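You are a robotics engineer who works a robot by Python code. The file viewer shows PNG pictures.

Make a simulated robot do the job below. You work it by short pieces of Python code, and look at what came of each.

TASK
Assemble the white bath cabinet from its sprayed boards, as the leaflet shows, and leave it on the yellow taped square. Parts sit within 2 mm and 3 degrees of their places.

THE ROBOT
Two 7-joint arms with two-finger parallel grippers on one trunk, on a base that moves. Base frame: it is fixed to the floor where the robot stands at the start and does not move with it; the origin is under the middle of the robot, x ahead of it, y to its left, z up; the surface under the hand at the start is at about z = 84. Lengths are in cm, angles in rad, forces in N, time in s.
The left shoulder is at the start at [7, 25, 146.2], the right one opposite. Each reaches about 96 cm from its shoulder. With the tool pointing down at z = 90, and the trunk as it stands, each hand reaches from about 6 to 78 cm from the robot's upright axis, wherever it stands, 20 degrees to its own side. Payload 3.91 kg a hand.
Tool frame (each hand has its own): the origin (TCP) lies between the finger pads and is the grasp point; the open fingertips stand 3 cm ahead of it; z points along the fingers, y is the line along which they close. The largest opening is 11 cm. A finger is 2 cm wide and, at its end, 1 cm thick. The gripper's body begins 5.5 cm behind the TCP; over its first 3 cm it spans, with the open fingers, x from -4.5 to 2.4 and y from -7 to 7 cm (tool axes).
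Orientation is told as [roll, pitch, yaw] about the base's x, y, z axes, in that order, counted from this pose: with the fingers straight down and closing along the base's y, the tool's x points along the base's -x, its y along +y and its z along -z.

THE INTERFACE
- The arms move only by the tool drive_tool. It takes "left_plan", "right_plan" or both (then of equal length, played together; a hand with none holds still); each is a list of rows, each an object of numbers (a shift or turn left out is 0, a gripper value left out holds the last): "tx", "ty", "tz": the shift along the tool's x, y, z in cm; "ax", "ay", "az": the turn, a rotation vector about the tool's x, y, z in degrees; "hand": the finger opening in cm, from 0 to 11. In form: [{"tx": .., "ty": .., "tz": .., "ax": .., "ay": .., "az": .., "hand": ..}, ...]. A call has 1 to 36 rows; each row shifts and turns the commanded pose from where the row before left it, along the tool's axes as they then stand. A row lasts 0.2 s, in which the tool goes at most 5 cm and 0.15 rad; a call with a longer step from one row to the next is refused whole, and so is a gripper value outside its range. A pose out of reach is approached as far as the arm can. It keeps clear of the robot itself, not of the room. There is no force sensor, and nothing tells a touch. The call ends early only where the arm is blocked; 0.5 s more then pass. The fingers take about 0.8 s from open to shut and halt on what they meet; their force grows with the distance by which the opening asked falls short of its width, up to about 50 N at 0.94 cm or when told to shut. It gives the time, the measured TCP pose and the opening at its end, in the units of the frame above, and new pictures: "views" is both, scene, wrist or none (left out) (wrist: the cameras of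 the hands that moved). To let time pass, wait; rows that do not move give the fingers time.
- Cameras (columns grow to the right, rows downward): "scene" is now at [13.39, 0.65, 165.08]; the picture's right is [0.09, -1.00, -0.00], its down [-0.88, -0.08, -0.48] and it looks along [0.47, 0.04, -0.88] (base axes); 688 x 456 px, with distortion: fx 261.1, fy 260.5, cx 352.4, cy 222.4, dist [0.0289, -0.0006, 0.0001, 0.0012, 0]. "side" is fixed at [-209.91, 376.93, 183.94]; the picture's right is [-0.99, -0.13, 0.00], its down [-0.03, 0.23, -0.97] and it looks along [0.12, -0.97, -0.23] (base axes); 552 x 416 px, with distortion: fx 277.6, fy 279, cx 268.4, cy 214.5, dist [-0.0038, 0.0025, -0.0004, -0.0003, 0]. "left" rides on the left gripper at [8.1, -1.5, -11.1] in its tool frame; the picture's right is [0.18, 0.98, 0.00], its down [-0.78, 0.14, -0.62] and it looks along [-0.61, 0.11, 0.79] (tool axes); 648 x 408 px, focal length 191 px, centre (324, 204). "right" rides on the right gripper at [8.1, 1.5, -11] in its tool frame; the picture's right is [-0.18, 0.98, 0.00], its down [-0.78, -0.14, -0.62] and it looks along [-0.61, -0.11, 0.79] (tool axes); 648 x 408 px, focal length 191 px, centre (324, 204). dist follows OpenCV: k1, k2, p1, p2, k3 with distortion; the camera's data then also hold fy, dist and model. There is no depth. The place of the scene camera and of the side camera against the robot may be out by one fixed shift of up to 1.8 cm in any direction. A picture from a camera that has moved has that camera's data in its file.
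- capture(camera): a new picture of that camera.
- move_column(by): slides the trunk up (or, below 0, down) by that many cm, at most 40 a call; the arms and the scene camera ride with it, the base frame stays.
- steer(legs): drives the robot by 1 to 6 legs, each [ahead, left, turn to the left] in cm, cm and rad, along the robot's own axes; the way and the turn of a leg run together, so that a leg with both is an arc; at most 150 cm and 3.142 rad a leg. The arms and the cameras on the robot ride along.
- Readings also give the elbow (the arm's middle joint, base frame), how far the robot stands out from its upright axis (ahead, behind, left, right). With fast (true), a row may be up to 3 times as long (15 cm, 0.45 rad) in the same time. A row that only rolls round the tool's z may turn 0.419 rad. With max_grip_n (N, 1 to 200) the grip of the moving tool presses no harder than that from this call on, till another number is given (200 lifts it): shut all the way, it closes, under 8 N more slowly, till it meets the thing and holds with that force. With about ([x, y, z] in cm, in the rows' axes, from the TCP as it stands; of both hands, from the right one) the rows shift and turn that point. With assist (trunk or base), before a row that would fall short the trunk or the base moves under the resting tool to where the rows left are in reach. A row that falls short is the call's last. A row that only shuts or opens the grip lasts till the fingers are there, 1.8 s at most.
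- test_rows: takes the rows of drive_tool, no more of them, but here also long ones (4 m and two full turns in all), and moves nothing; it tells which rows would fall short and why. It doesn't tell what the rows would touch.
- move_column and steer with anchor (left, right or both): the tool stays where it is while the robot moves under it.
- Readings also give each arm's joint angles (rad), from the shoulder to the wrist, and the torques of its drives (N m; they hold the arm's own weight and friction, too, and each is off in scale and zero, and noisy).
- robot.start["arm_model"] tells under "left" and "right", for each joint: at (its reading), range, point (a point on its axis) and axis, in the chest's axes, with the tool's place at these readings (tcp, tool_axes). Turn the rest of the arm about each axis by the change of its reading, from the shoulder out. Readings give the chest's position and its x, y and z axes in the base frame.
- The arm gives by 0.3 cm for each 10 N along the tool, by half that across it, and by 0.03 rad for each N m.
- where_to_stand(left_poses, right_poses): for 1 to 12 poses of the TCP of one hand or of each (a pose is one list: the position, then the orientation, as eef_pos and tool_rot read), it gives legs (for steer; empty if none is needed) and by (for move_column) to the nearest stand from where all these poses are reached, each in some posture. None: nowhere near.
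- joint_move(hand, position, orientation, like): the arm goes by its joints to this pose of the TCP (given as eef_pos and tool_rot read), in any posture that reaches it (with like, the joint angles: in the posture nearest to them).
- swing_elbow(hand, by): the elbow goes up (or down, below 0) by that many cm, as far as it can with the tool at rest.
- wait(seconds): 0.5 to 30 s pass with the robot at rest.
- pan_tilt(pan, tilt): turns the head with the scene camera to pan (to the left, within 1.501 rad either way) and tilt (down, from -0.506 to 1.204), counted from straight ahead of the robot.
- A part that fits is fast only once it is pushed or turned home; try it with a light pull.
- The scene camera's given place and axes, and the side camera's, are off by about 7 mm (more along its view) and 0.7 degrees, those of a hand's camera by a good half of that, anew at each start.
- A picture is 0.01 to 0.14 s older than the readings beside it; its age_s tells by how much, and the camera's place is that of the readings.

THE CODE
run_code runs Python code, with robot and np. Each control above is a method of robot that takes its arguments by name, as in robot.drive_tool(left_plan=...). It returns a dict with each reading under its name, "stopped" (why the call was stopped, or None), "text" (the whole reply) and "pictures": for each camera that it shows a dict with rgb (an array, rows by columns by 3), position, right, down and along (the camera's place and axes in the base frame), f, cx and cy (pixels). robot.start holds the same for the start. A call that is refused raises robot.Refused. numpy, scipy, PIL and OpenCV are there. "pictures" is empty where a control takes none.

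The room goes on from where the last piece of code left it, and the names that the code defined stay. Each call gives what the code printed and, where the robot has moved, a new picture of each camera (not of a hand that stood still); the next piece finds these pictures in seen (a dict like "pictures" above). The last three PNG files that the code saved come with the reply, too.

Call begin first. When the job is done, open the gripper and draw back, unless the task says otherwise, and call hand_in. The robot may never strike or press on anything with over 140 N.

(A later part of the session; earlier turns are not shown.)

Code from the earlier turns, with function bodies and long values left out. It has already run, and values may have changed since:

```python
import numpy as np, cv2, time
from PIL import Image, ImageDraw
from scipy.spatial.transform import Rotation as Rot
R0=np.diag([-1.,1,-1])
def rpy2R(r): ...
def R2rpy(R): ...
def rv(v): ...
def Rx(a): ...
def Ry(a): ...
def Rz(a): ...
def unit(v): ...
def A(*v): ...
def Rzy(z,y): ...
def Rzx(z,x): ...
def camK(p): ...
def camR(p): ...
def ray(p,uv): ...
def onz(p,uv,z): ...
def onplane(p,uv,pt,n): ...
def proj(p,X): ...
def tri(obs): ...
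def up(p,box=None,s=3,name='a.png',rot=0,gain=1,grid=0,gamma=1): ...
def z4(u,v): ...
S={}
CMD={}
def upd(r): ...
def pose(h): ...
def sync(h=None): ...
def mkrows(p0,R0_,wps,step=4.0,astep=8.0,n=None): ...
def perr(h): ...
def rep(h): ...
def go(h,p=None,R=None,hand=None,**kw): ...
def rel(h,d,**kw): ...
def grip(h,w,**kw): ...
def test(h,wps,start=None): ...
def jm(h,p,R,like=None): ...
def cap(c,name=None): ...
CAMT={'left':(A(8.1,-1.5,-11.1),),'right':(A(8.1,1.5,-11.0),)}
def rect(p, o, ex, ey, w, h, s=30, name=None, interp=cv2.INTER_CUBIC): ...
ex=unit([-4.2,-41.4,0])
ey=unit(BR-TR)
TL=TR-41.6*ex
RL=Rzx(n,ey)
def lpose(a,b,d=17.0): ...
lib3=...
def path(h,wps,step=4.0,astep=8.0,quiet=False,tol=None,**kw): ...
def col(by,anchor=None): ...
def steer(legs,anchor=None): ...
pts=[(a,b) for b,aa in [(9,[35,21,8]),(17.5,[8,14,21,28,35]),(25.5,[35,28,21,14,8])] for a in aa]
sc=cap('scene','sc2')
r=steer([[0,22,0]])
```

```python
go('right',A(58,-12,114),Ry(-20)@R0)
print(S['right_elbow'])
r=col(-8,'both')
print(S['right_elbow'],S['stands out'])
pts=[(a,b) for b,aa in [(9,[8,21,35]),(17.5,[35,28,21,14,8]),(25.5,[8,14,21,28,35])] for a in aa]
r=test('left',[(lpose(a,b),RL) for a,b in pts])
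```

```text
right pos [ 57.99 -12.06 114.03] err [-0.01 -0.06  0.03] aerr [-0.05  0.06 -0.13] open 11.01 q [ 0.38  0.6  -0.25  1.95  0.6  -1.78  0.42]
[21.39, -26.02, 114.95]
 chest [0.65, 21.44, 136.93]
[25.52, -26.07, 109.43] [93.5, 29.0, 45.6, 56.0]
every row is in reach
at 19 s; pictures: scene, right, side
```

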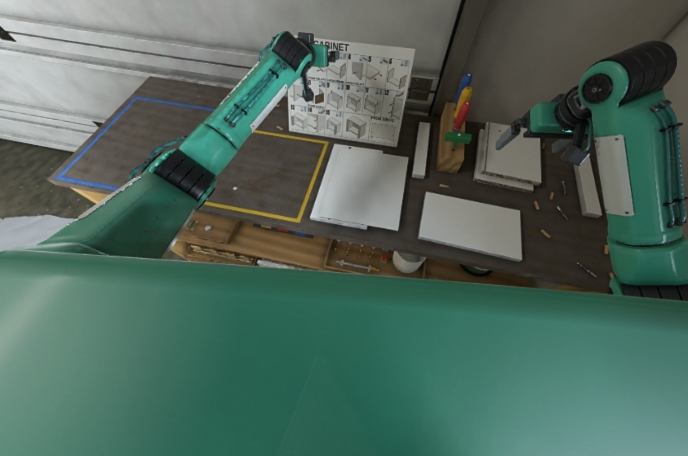

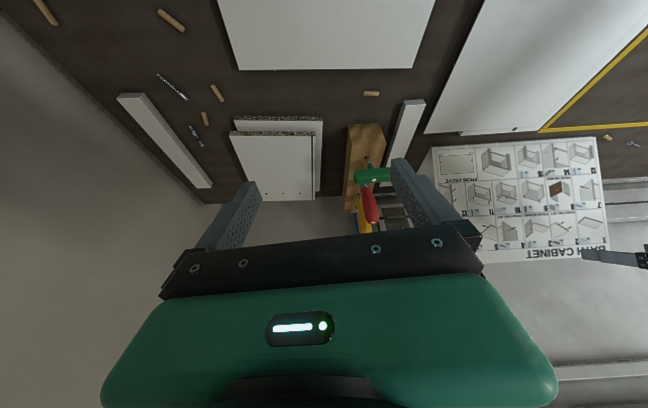

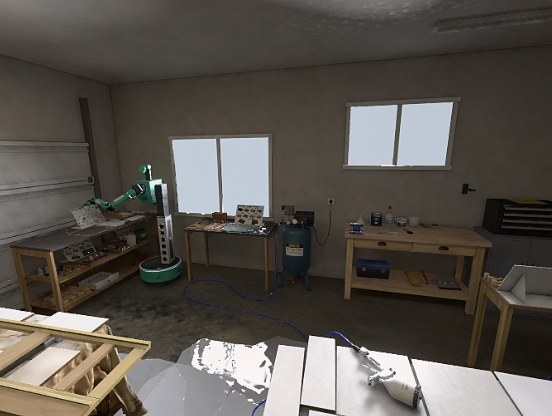

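```python
LF2={}
for a,b in pts:
    go('left',lpose(a,b),RL,quiet=True); LF2[(a,b)]=cap('left')
rep('left')
go('left',lpose(30,20,26),RL)
def panel(a,b,a0,b0,w=7.4,h=9.2,s=75):
    return rect(LF2[(a,b)],TL+a0*ex+b0*ey,ex,ey,w,h,s)
def norm(im,g=1.0):
    im=im.astype(float); return np.clip(im*230/np.percentile(im,90),0,255).astype(np.uint8)
Image.fromarray(norm(np.hstack([panel(8,9,0,2.5,14),panel(21,9,13.5,2.5,7.4)]))).save('a.png')
Image.fromarray(norm(np.hstack([panel(21,9,20,2.5),panel(35,9,26.5,2.5,14)]))).save('b.png')
Image.fromarray(norm(np.hstack([panel(8,17.5,-0.3,10.8),panel(14,17.5,6.3,10.8),panel(21,17.5,13,10.8)]))).save('c.png')
```

```text
left pos [86.36 20.17 97.77] err [-0.05  0.42 -0.01] aerr [-0.18  0.03 -0.08] open 10.98 q [ 0.84 -0.1  -0.76  0.75 -0.35 -0.58  0.98]
left pos [ 81.15  25.72 106.82] err [-0.15  0.42  0.13] aerr [-0.13  0.02  0.08] open 10.98 q [ 0.74  0.12 -0.75  1.31 -0.13 -0.89  0.78]
at 36 s; pictures: scene, left, side, a.png, b.png, c.png
```

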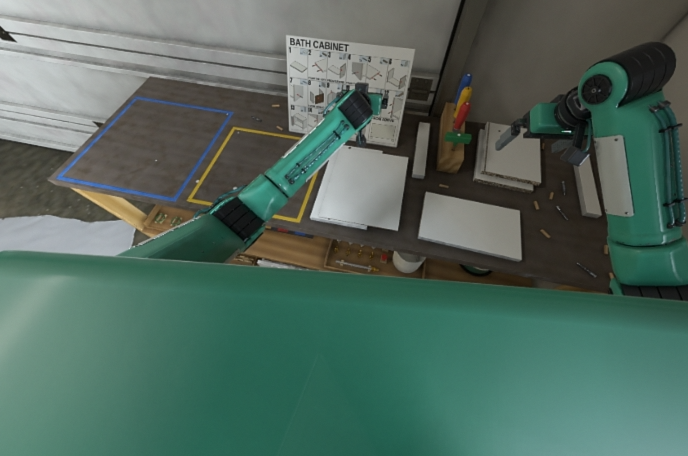

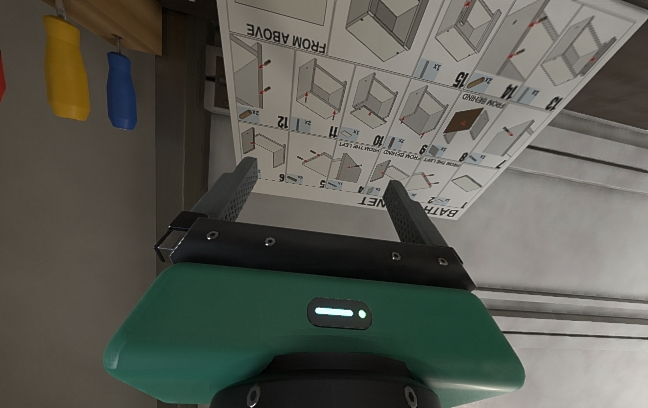

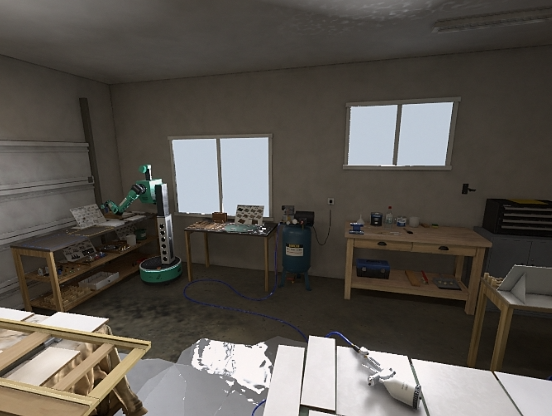

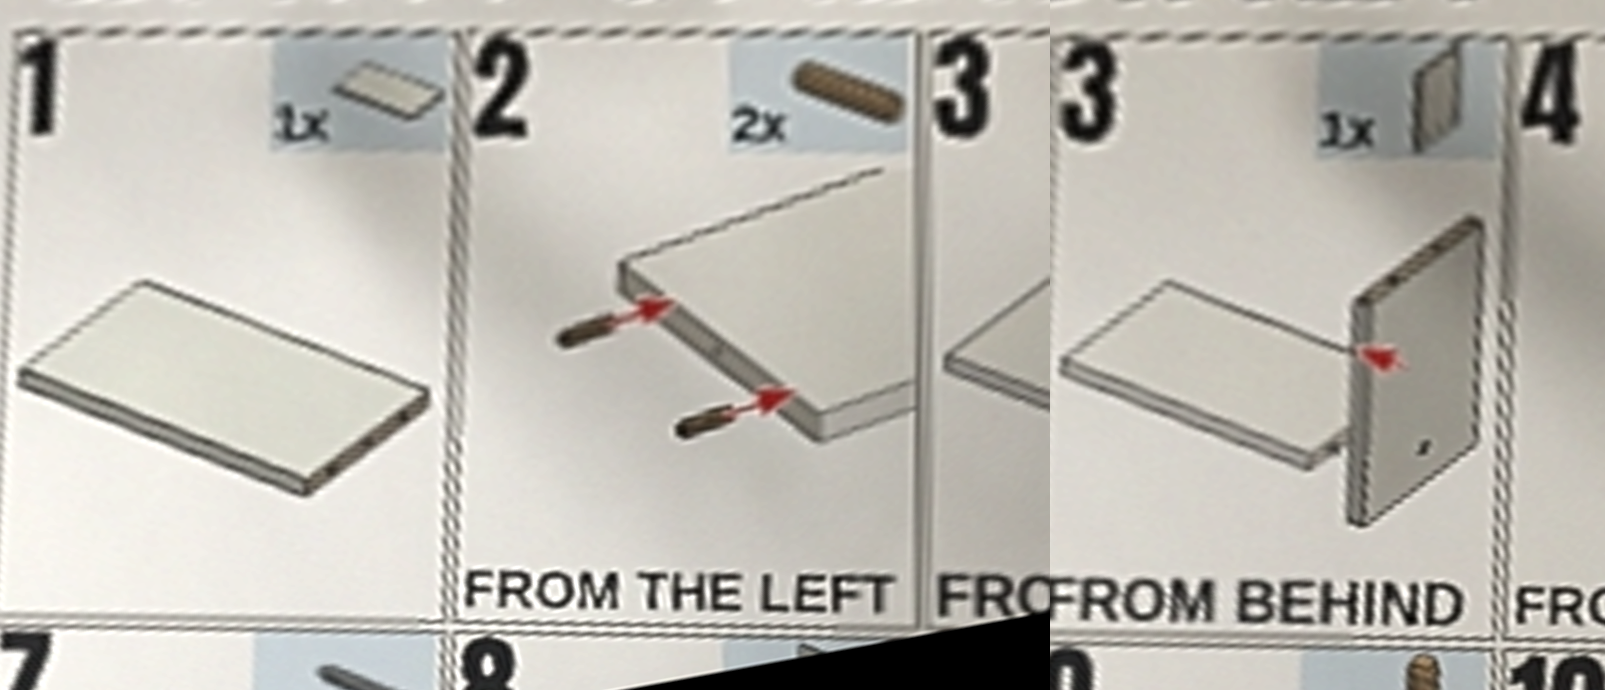

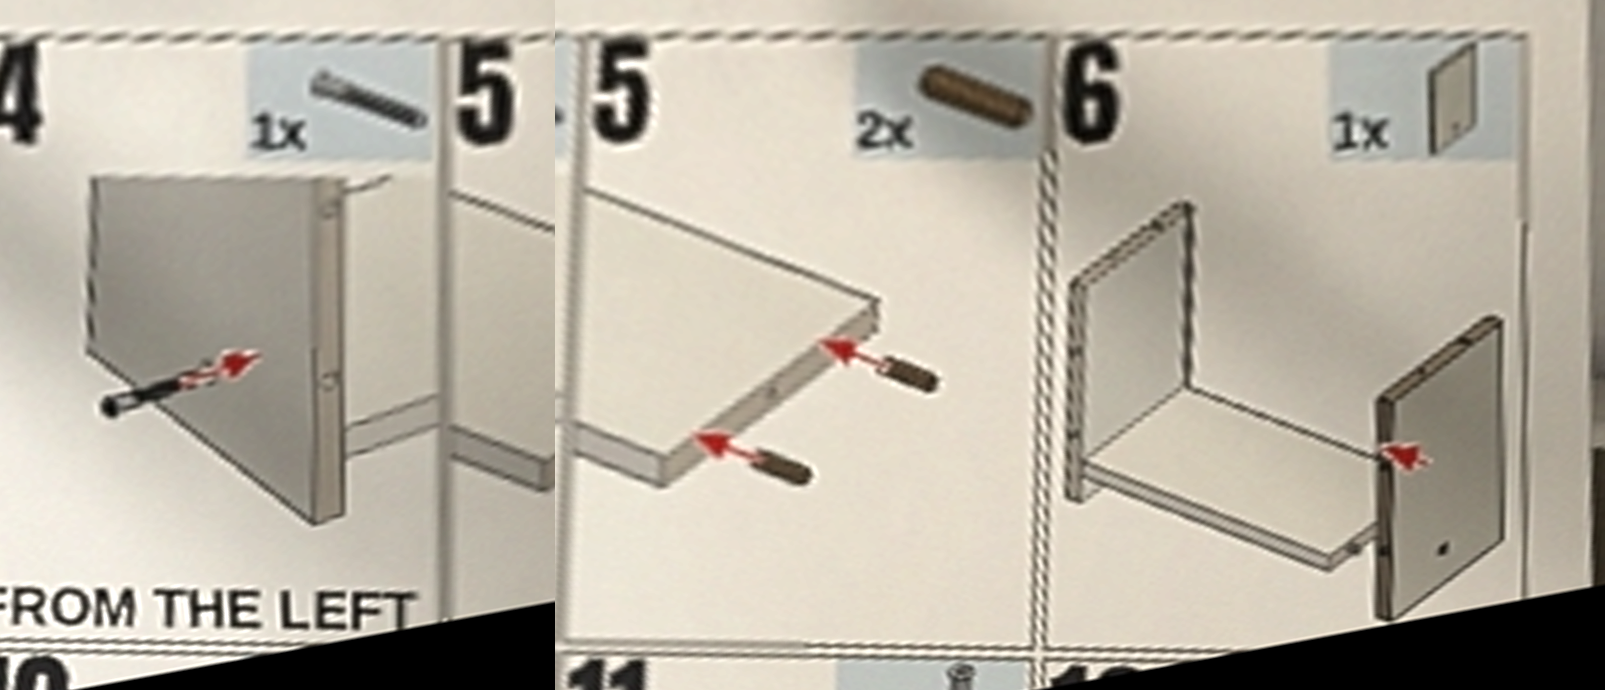

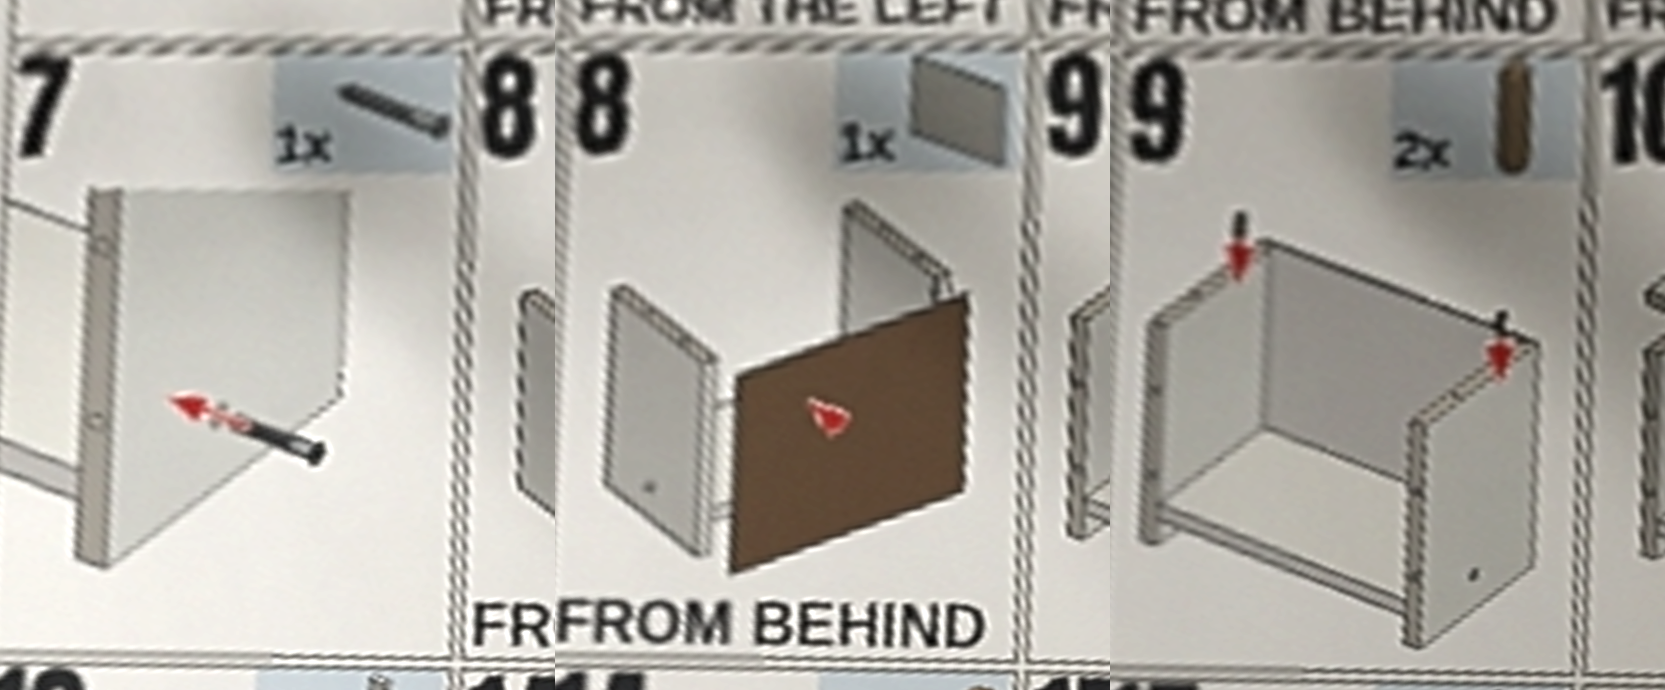

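```python
Image.fromarray(norm(np.hstack([panel(21,17.5,19.7,11),panel(28,17.5,26.3,11),panel(35,17.5,33,11)]))).save('a.png')
Image.fromarray(norm(np.hstack([panel(8,25.5,-0.5,19.3),panel(14,25.5,6,19.3),panel(21,25.5,12.7,19.3)]))).save('b.png')
Image.fromarray(norm(np.hstack([panel(28,25.5,19.3,19.5,10.5),panel(35,25.5,29.5,19.5,11)]))).save('c.png')
```

```text
at 36 s; pictures: a.png, b.png, c.png
```

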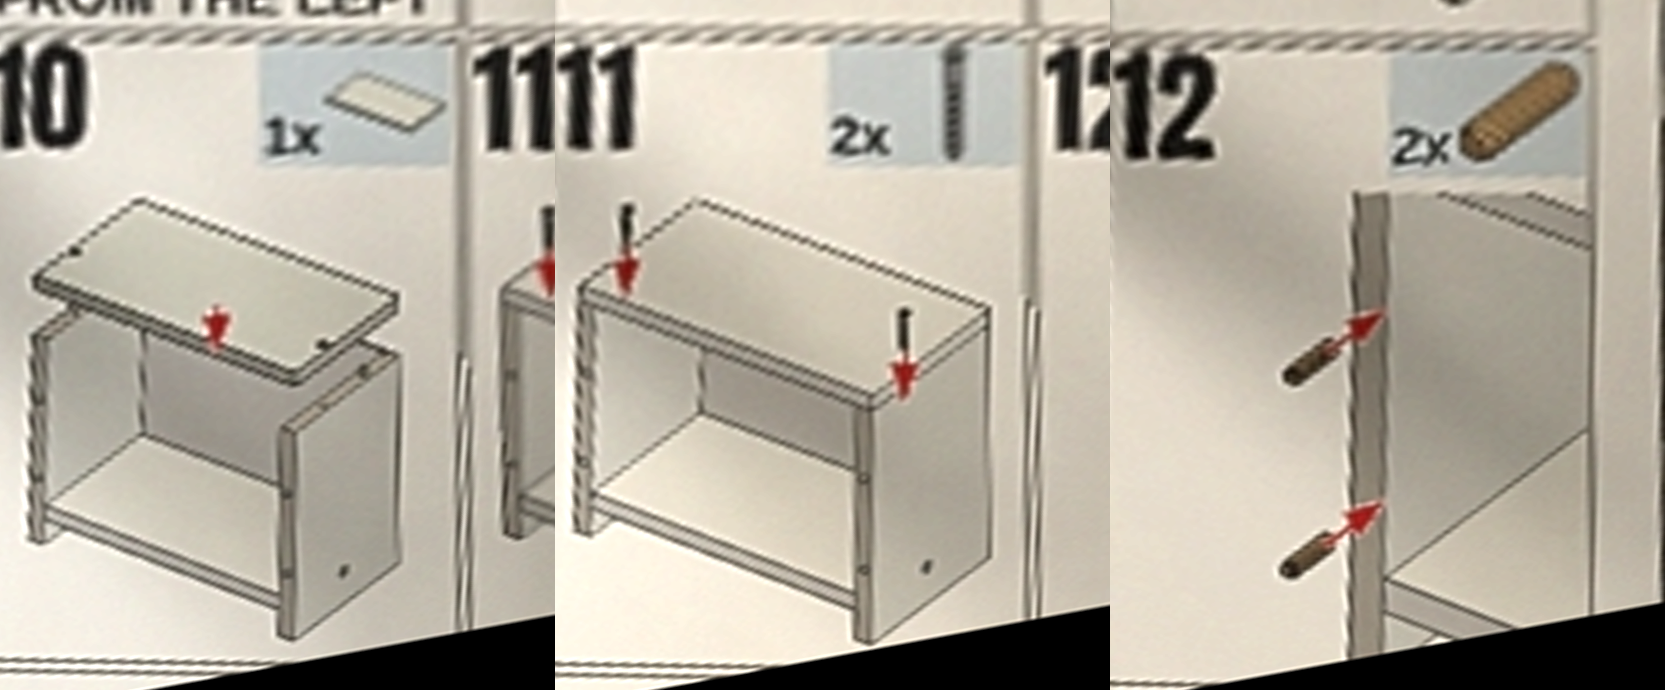

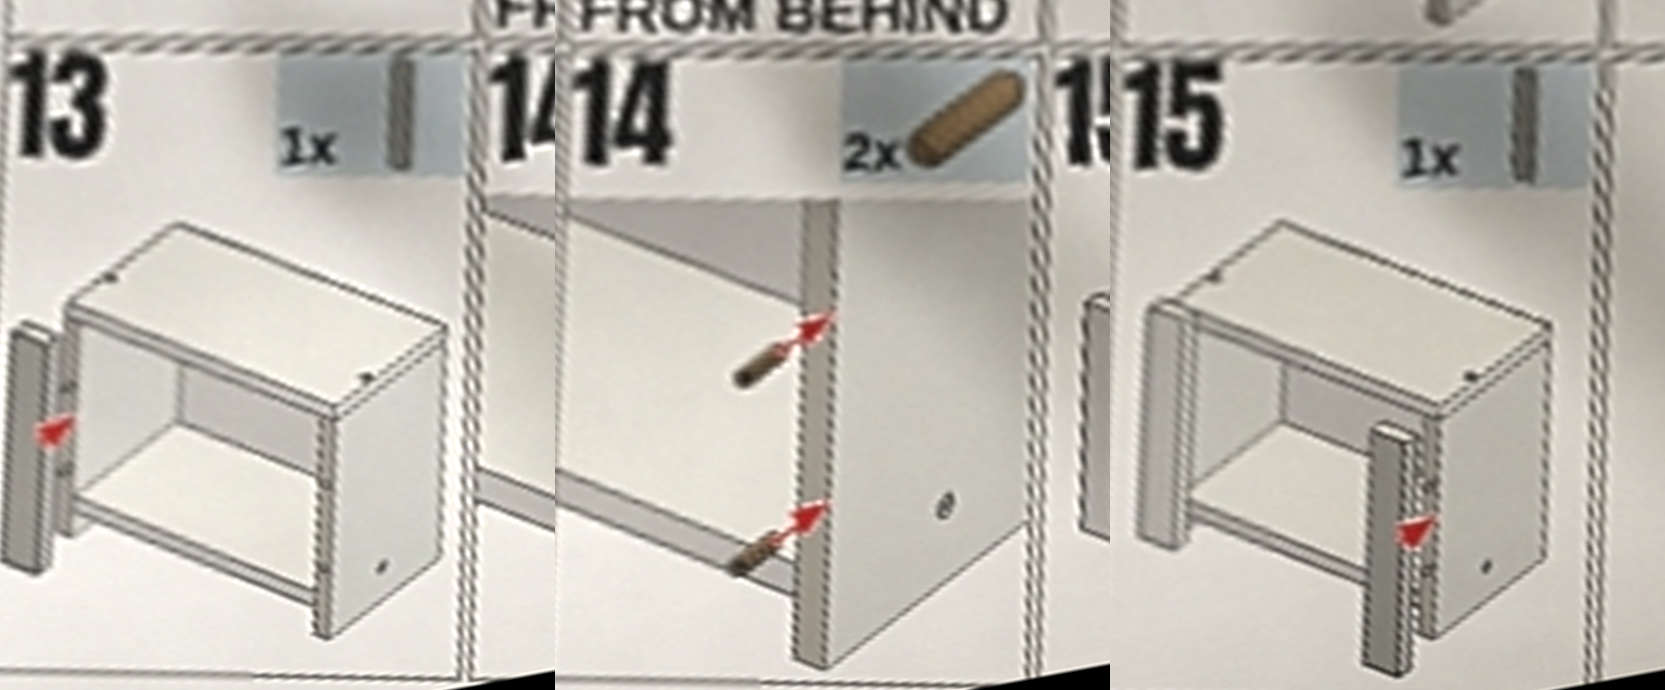

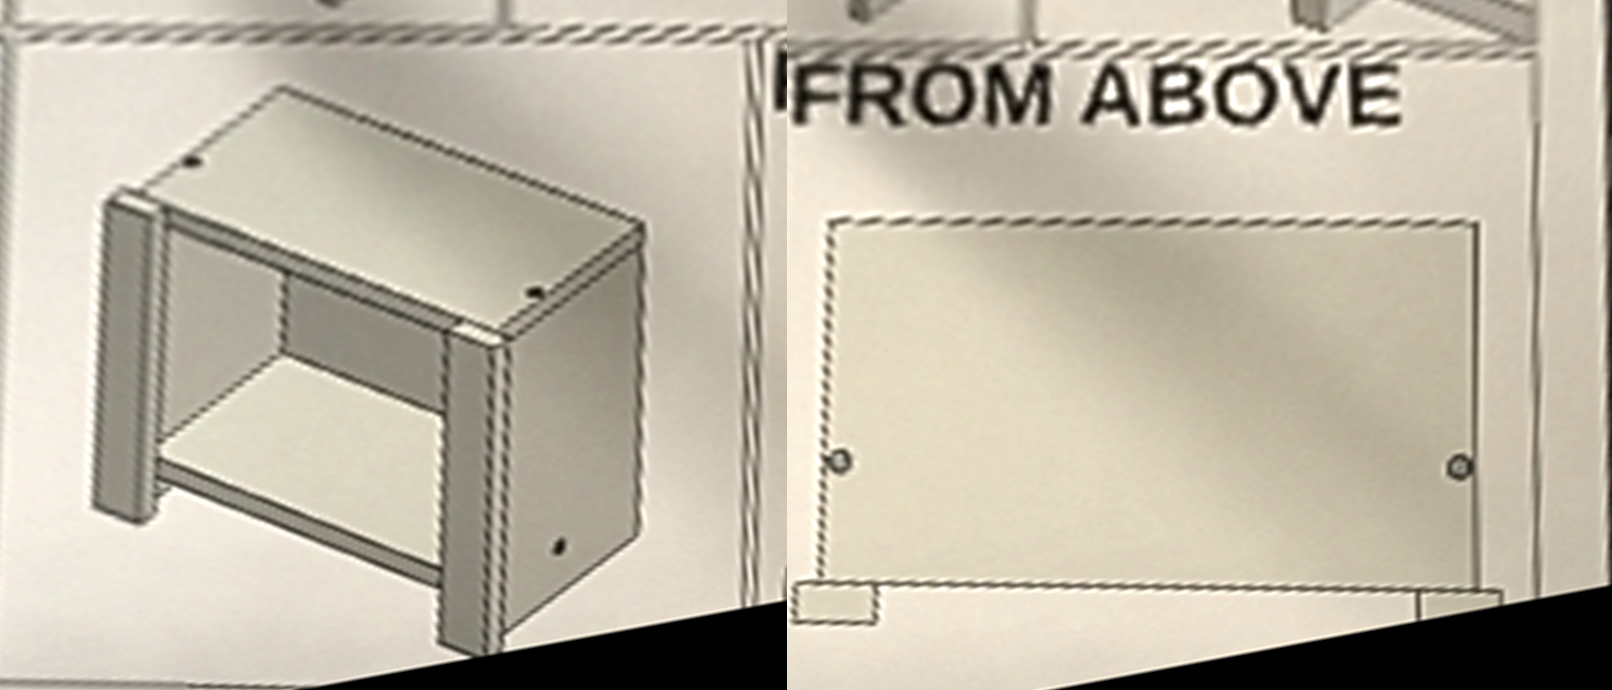

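```python
def Spose(s,h): return np.array(s[h+'_eef_pos'],float), rpy2R(s[h+'_tool_rot'])
Rl=np.c_[[0.18,0.98,0],[-0.78,0.14,-0.62],[-0.61,0.11,0.79]]; u,s_,vt=np.linalg.svd(Rl); Rl=u@vt
for k,p in LF2.items():
    P,R=Spose(p['S'],'left')
    print(k,R.T@(p['position']-P), np.degrees(Rot.from_matrix(R.T@camR(p)@Rl.T).as_rotvec()), P-lpose(*k), np.degrees(Rot.from_matrix(R@RL.T).as_rotvec()),p['S']['robot x, y, heading'],p['S']['chest position'])
for i in range(4):
    r=upd(robot.wait(seconds=0.5)); p=cap('left'); print(r['left_eef_pos'],r['left_tool_rot'],S['left_eef_pos'],p['position'],p['along'],r['right_eef_pos'],r['left_joint torques'])
```

```text
(8, 9) [  8.04  -1.34 -11.1 ] [0.   0.07 0.04] [-0.13  0.02 -0.06] [-0.16 -0.03 -0.03] [0.27, 21.49, -0.001] [0.66, 21.45, 136.93]
(21, 9) [  8.08  -1.5  -11.11] [-0.05  0.01  0.05] [-0.07  0.12  0.01] [-0.16 -0.03 -0.03] [0.27, 21.49, -0.001] [0.67, 21.4, 136.92]
(35, 9) [  7.87  -1.36 -11.03] [ 0.04  0.11 -0.06] [ 0.35 -0.06 -0.05] [-0.16 -0.03 -0.03] [0.27, 21.49, -0.001] [0.59, 21.28, 136.78]
(35, 17.5) [  8.02  -1.42 -10.94] [0.03 0.24 0.02] [-0.16 -0.09  0.26] [-0.1  -0.21  0.01] [0.27, 21.49, -0.001] [0.57, 21.25, 136.8]
(28, 17.5) [  8.07  -1.52 -11.04] [-0.15 -0.01 -0.11] [-0.09  0.25  0.06] [-0.18 -0.03 -0.19] [0.27, 21.5, -0.001] [0.56, 21.3, 136.87]
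(21, 17.5) [  8.13  -1.37 -11.03] [0.19 0.14 0.03] [-0.03  0.39 -0.14] [-0.08 -0.04  0.18] [0.27, 21.49, -0.001] [0.56, 21.27, 136.87]
(14, 17.5) [  7.92  -1.43 -11.09] [-0.04 -0.   -0.01] [-0.04  0.27 -0.28] [-0.1   0.02 -0.04] [0.27, 21.49, -0.001] [0.55, 21.25, 136.84]
(8, 17.5) [  7.89  -1.29 -11.04] [-0.01 -0.01 -0.07] [-0.11  0.25 -0.26] [-0.1   0.02 -0.04] [0.27, 21.49, -0.001] [0.56, 21.34, 136.84]
(8, 25.5) [  7.97  -1.37 -11.04] [-0.13  0.13  0.07] [-0.18  0.25  0.1 ] [-0.22 -0.2  -0.13] [0.27, 21.5, -0.001] [0.67, 21.52, 136.76]
(14, 25.5) [  8.17  -1.39 -11.04] [-0.03 -0.01 -0.04] [-0.07  0.38  0.23] [-0.18 -0.03 -0.02] [0.27, 21.49, -0.001] [0.51, 21.4, 136.87]
(21, 25.5) [  8.1   -1.37 -11.05] [0.03 0.06 0.02] [-0.21  0.37  0.24] [-0.13 -0.03  0.08] [0.27, 21.5, -0.001] [0.5, 21.39, 136.91]
(28, 25.5) [  7.95  -1.52 -11.08] [-0.    0.1   0.04] [-0.1   0.66  0.25] [-0.17 -0.14 -0.03] [0.27, 21.5, -0.001] [0.51, 21.35, 136.91]
(35, 25.5) [  8.21  -1.41 -11.16] [-0.08  0.11 -0.13] [-0.05  0.42 -0.01] [-0.18  0.03 -0.08] [0.27, 21.5, -0.001] [0.56, 21.33, 136.74]
[81.16, 25.71, 106.82] [-0.007, -1.114, -0.093] [81.16, 25.71, 106.82] [ 67.65  25.81 104.35] [0.98 0.01 0.2 ] [57.85, -12.05, 114.05] [27.78, -2.15, 10.93, 5.95, -0.55, 0.38, -0.44]
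[81.16, 25.7, 106.82] [-0.007, -1.114, -0.093] [81.16, 25.7, 106.82] [ 67.66  25.8  104.35] [0.98 0.01 0.2 ] [57.85, -12.05, 114.05] [27.48, -2.35, 10.68, 6.38, -0.58, 0.42, -0.36]
[81.16, 25.7, 106.82] [-0.007, -1.114, -0.093] [81.16, 25.7, 106.82] [ 67.66  25.8  104.35] [0.98 0.01 0.2 ] [57.85, -12.05, 114.05] [27.58, -2.48, 10.71, 6.43, -0.58, 0.43, -0.37]
[81.16, 25.7, 106.82] [-0.007, -1.114, -0.093] [81.16, 25.7, 106.82] [ 67.66  25.8  104.35] [0.98 0.01 0.2 ] [57.85, -12.05, 114.05] [27.91, -2.07, 10.87, 6.44, -0.56, 0.44, -0.45]
at 38 s; pictures: scene, side
```

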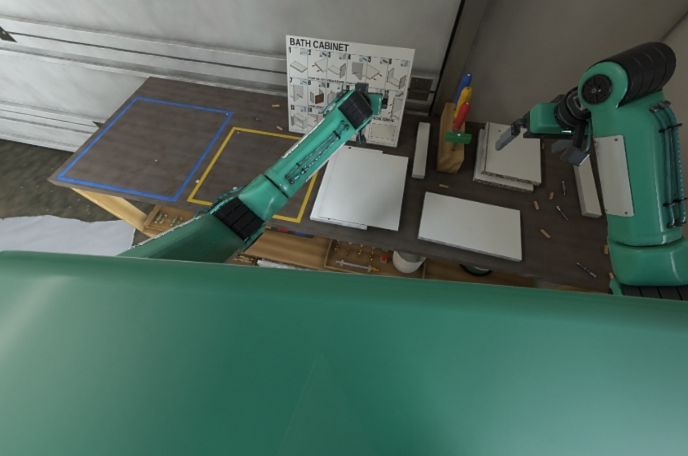

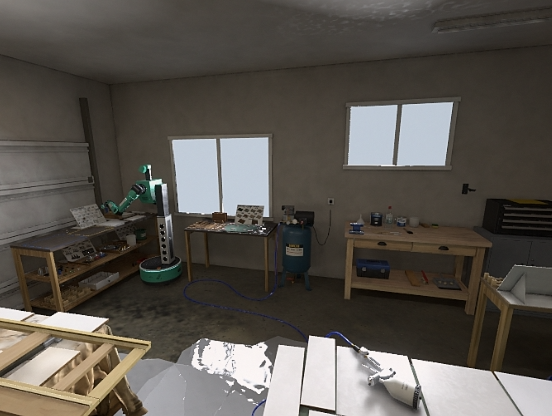

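```python
YAW=-7.5
RD=Rz(YAW)@R0
def top(p,x0,x1,y0,y1,z=84,s=20,name=None,yaw=0):
    # picture with +x up, +y left
    Rr=Rz(yaw)
    return rect(p,Rr@A(x1,y1,z),Rr@A(0,-1,0),Rr@A(-1,0,0),y1-y0,x1-x0,s,name)
go('left',A(72,30,108),Rz(YAW)@Ry(-15)@R0)
go('left',A(62,26,102),RD); p1=cap('left','L1')
go('left',A(76,26,98),Rz(YAW)@Ry(-5)@R0); p2=cap('left','L2')
go('left',A(76,50,100),Rz(YAW)@Ry(-5)@R0,quiet=True)
go('left',A(80,66,100),Rz(YAW+15)@Ry(-15)@R0); p3=cap('left','L3')
for p,nm in zip([p1,p2,p3],'abc'): up(p,(0,0,648,260),2.5,nm+'.png',rot=180)
```

```text
left pos [ 72.12  30.19 108.05] err [0.12 0.19 0.05] aerr [ 0.05 -0.02 -0.05] open 10.98 q [ 0.88  0.14 -0.65  1.35  0.5  -1.76  0.48]
left pos [ 62.03  26.26 101.92] err [ 0.03  0.26 -0.08] aerr [ 0.09 -0.19  0.05] open 10.98 q [ 0.75  0.11 -0.72  1.46  0.58 -1.95  0.63]
left pos [76.21 25.94 98.13] err [ 0.21 -0.06  0.13] aerr [-0.15  0.21  0.15] open 10.98 q [ 0.99 -0.04 -0.72  0.78  0.53 -1.56  0.38]
left pos [80.25 66.06 99.84] err [ 0.25  0.06 -0.16] aerr [-0.02  0.16  0.12] open 10.98 q [ 0.97  0.46 -0.49  0.78  0.63 -1.37  0.11]
at 47 s; pictures: scene, left, side, a.png, b.png, c.png
```

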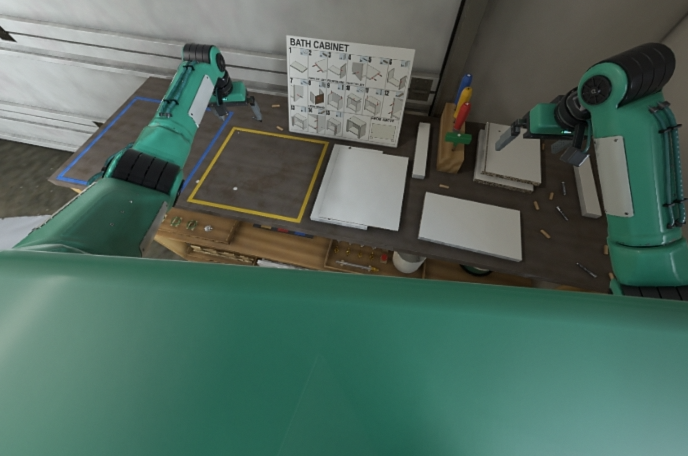

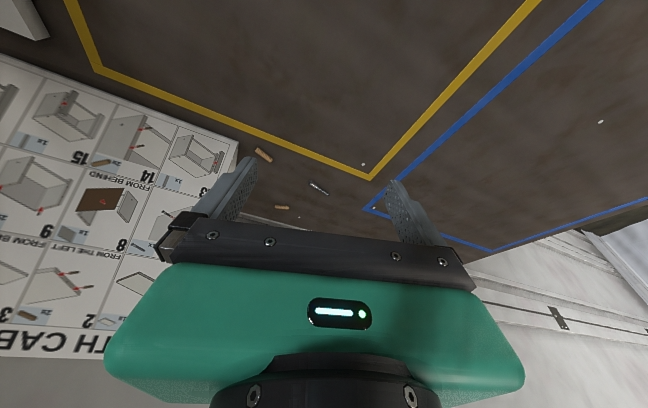

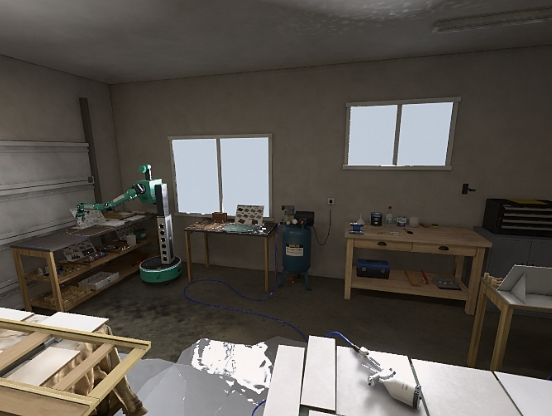

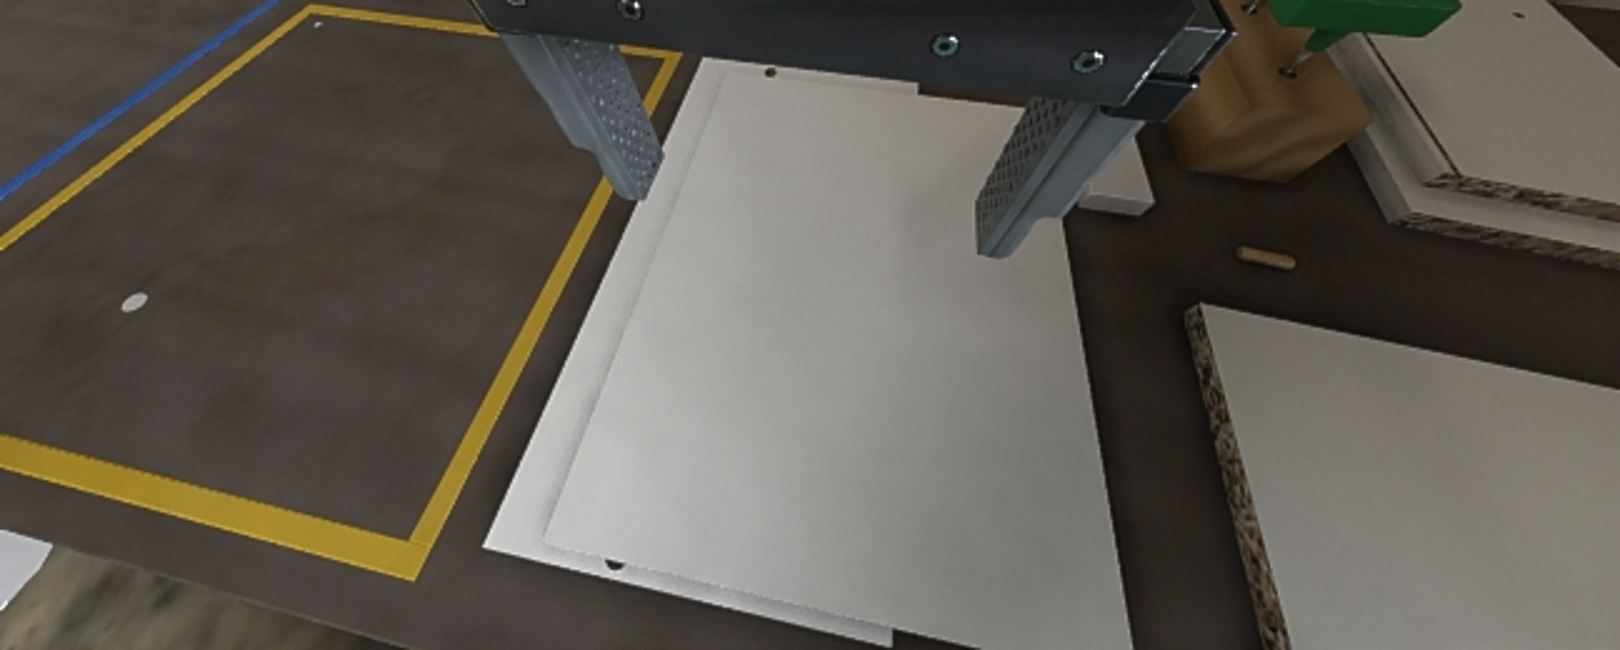

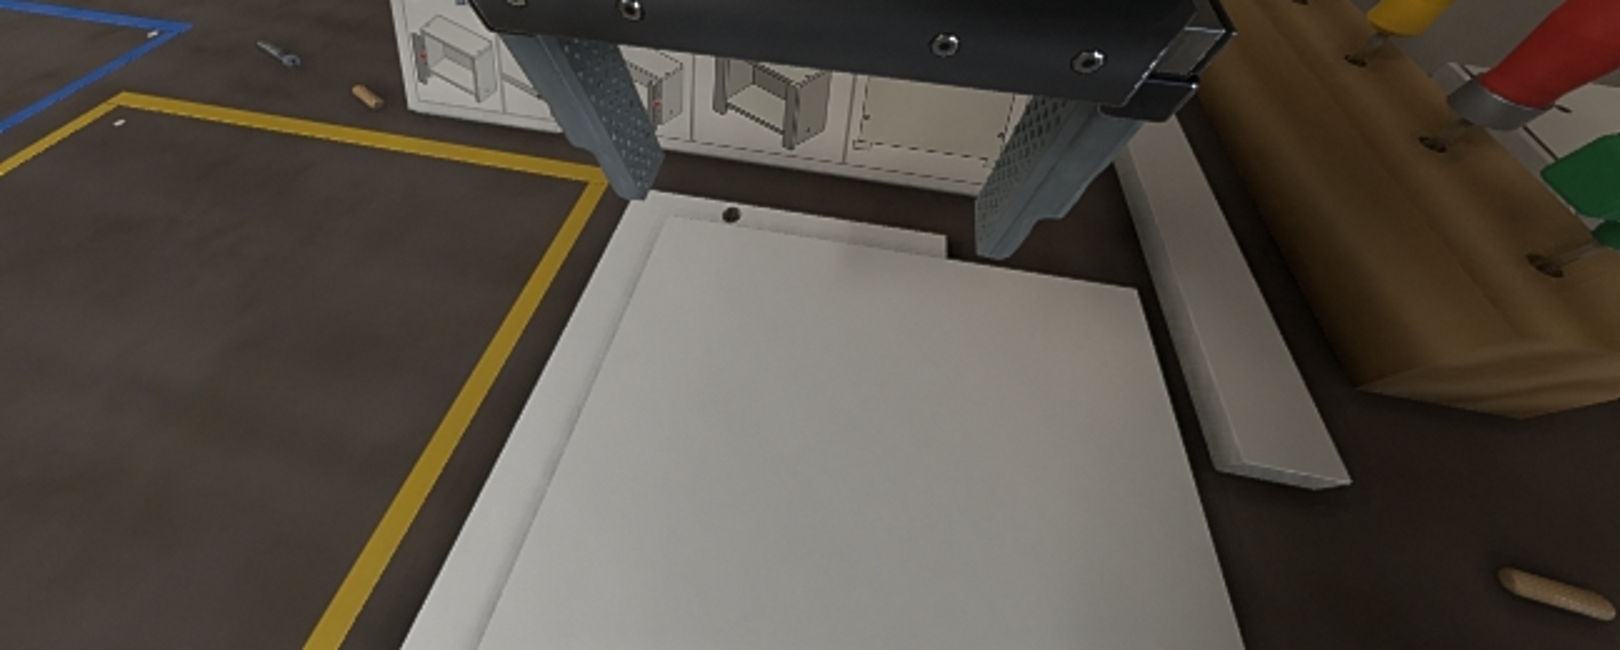

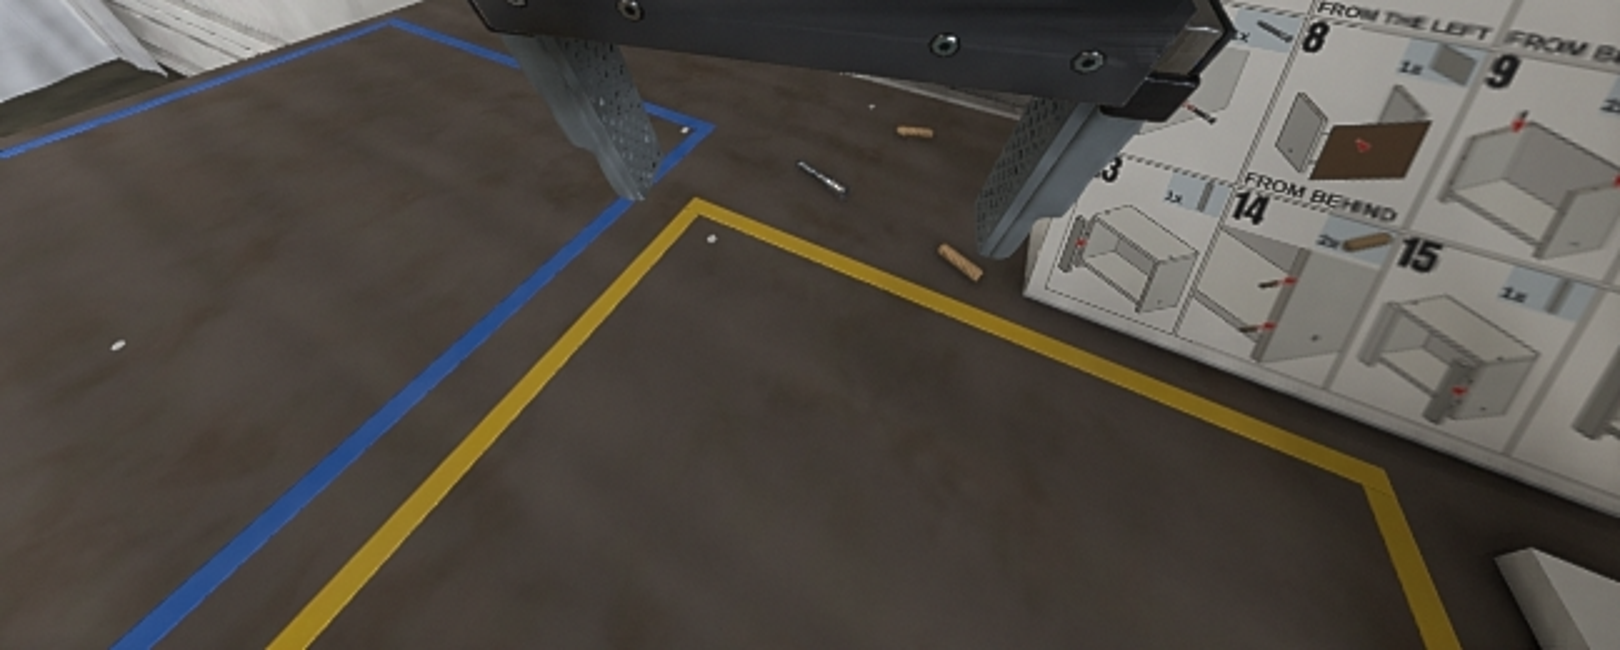

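```python
go('left',A(62,62,104),RD)
r=test('right',[(A(48,-30,100),RD),(A(65,-32,100),RD),(A(80,-28,102),Rz(YAW)@Ry(-5)@R0)])
go('right',A(48,-30,100),RD); print(S['right_elbow']); p1=cap('right','R1')
go('right',A(66,-32,100),RD); print(S['right_elbow']); p2=cap('right','R2')
for p,nm in zip([p1,p2],'ab'): up(p,(0,0,648,260),2.5,nm+'.png',rot=180,gamma=.8)
```

```text
left pos [ 61.76  62.17 104.14] err [-0.24  0.17  0.14] aerr [-0.23  0.03  0.17] open 10.98 q [ 0.66  0.73 -0.48  1.54  0.91 -1.85  0.21]
every row is in reach
right pos [ 47.97 -30.11 100.24] err [-0.03 -0.11  0.24] aerr [ 0.22 -0.09 -0.12] open 11.01 q [ 0.13  1.07 -0.19  1.78  1.08 -1.63  0.41]
[11.15, -38.49, 117.71]
right pos [ 66.03 -32.1   99.94] err [ 0.03 -0.1  -0.06] aerr [ 0.25  0.14 -0.06] open 11.01 q [ 0.76  0.76 -0.47  1.11  0.87 -1.68  0.12]
[28.61, -30.41, 116.55]
at 52 s; pictures: scene, right, left, side, a.png, b.png
```

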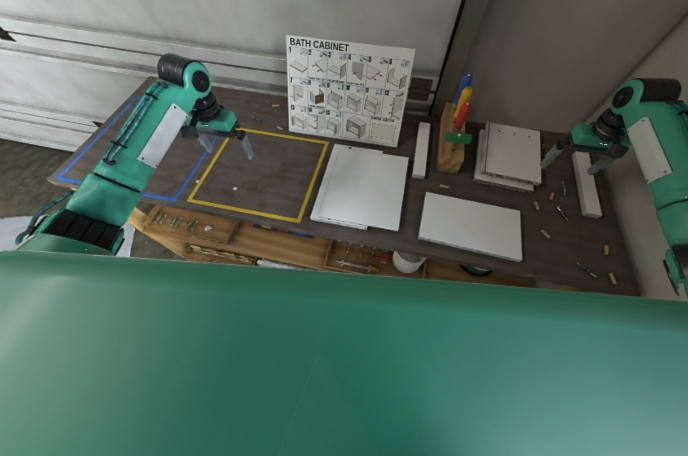

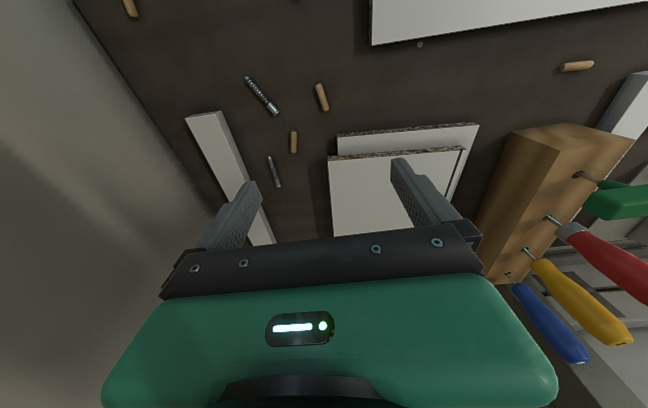

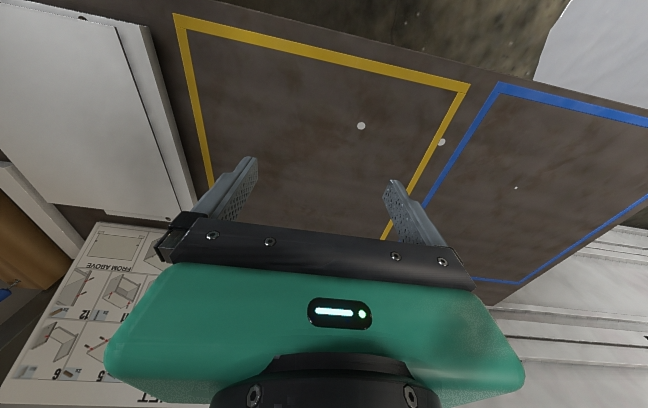

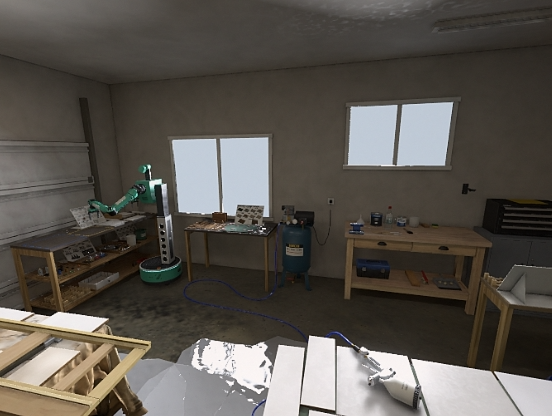

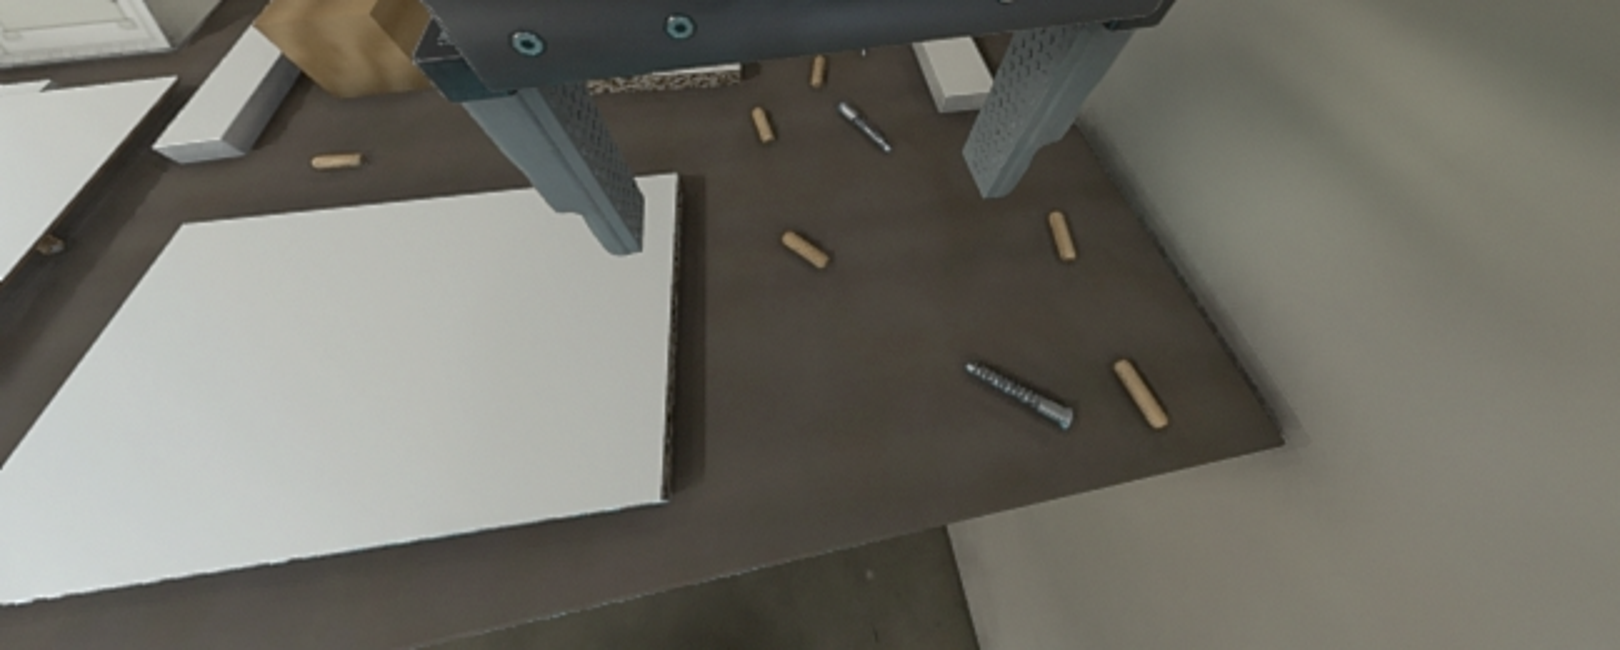

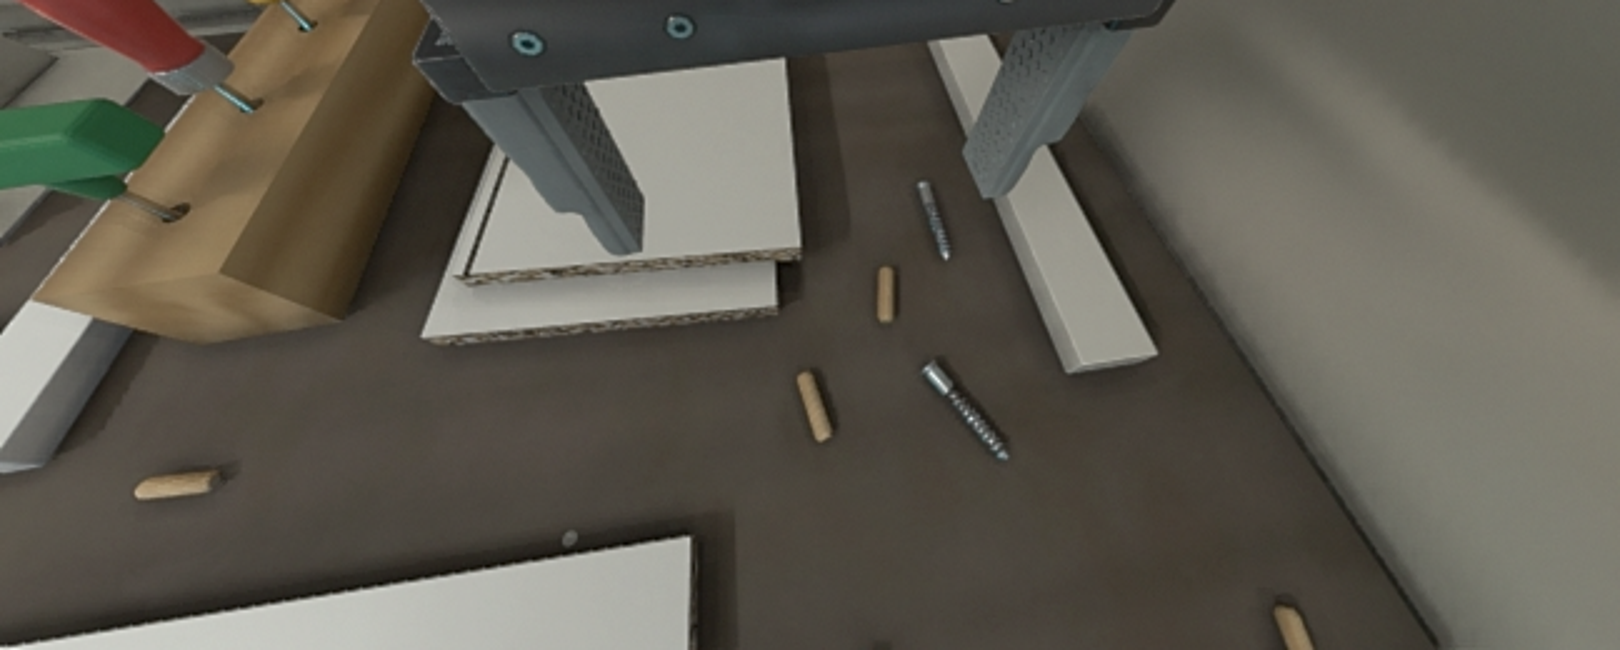

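```python
go('right',A(64,-28,108),RD)
r=steer([[0.7,5,0]])
def campose(h,target,dist,zdir,xhint=None,yhint=None,off=8):
    # tool z = zdir; the target is seen 'off' degrees from the tool z towards -x(tool)
    R=Rzx(zdir,xhint) if xhint is not None else Rzy(zdir,yhint)
    d=R@A(-np.sin(np.radians(off)),0,np.cos(np.radians(off)))
    cam=np.array(target,float)-dist*d
    return cam-R@CAMT[h][0],R
P,R=campose('right',A(74,-20,86),20,Rz(YAW)@A(0.62,0,-0.78),yhint=Rz(YAW)@A(0,1,0),off=5); print(P, P+3*R[:,2], P+R@CAMT['right'][0])
r=test('right',[(P,R)])
go('right',P+A(-3,0,5),R); go('right',P,R); p1=cap('right','R3'); print(S['right_elbow'])
up(p1,(150,0,550,180),4,'a.png',rot=180,gamma=.8)
```

```text
right pos [ 63.75 -27.88 108.24] err [-0.25  0.12  0.24] aerr [-0.14 -0.21 -0.24] open 11.01 q [ 0.76  0.82 -0.45  1.38  0.94 -1.86  0.3 ]
 base [0.72, 26.41, 0.002]
[ 73.23 -21.41  96.94] [ 75.08 -21.66  94.59] [ 60.36 -18.2  100.51]
every row is in reach
right pos [ 70.35 -21.6  101.83] err [ 0.12 -0.19 -0.11] aerr [ 0.08 -0.09 -0.11] open 11.01 q [ 0.45  0.8  -0.35  1.53  0.63 -1.1   0.39]
right pos [ 73.27 -21.69  96.9 ] err [ 0.04 -0.28 -0.04] aerr [ 0.22 -0.05  0.  ] open 11.01 q [ 0.5   0.71 -0.4   1.35  0.59 -1.    0.33]
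[24.04, -23.9, 110.73]
at 57 s; pictures: scene, right, left, side, a.png
```

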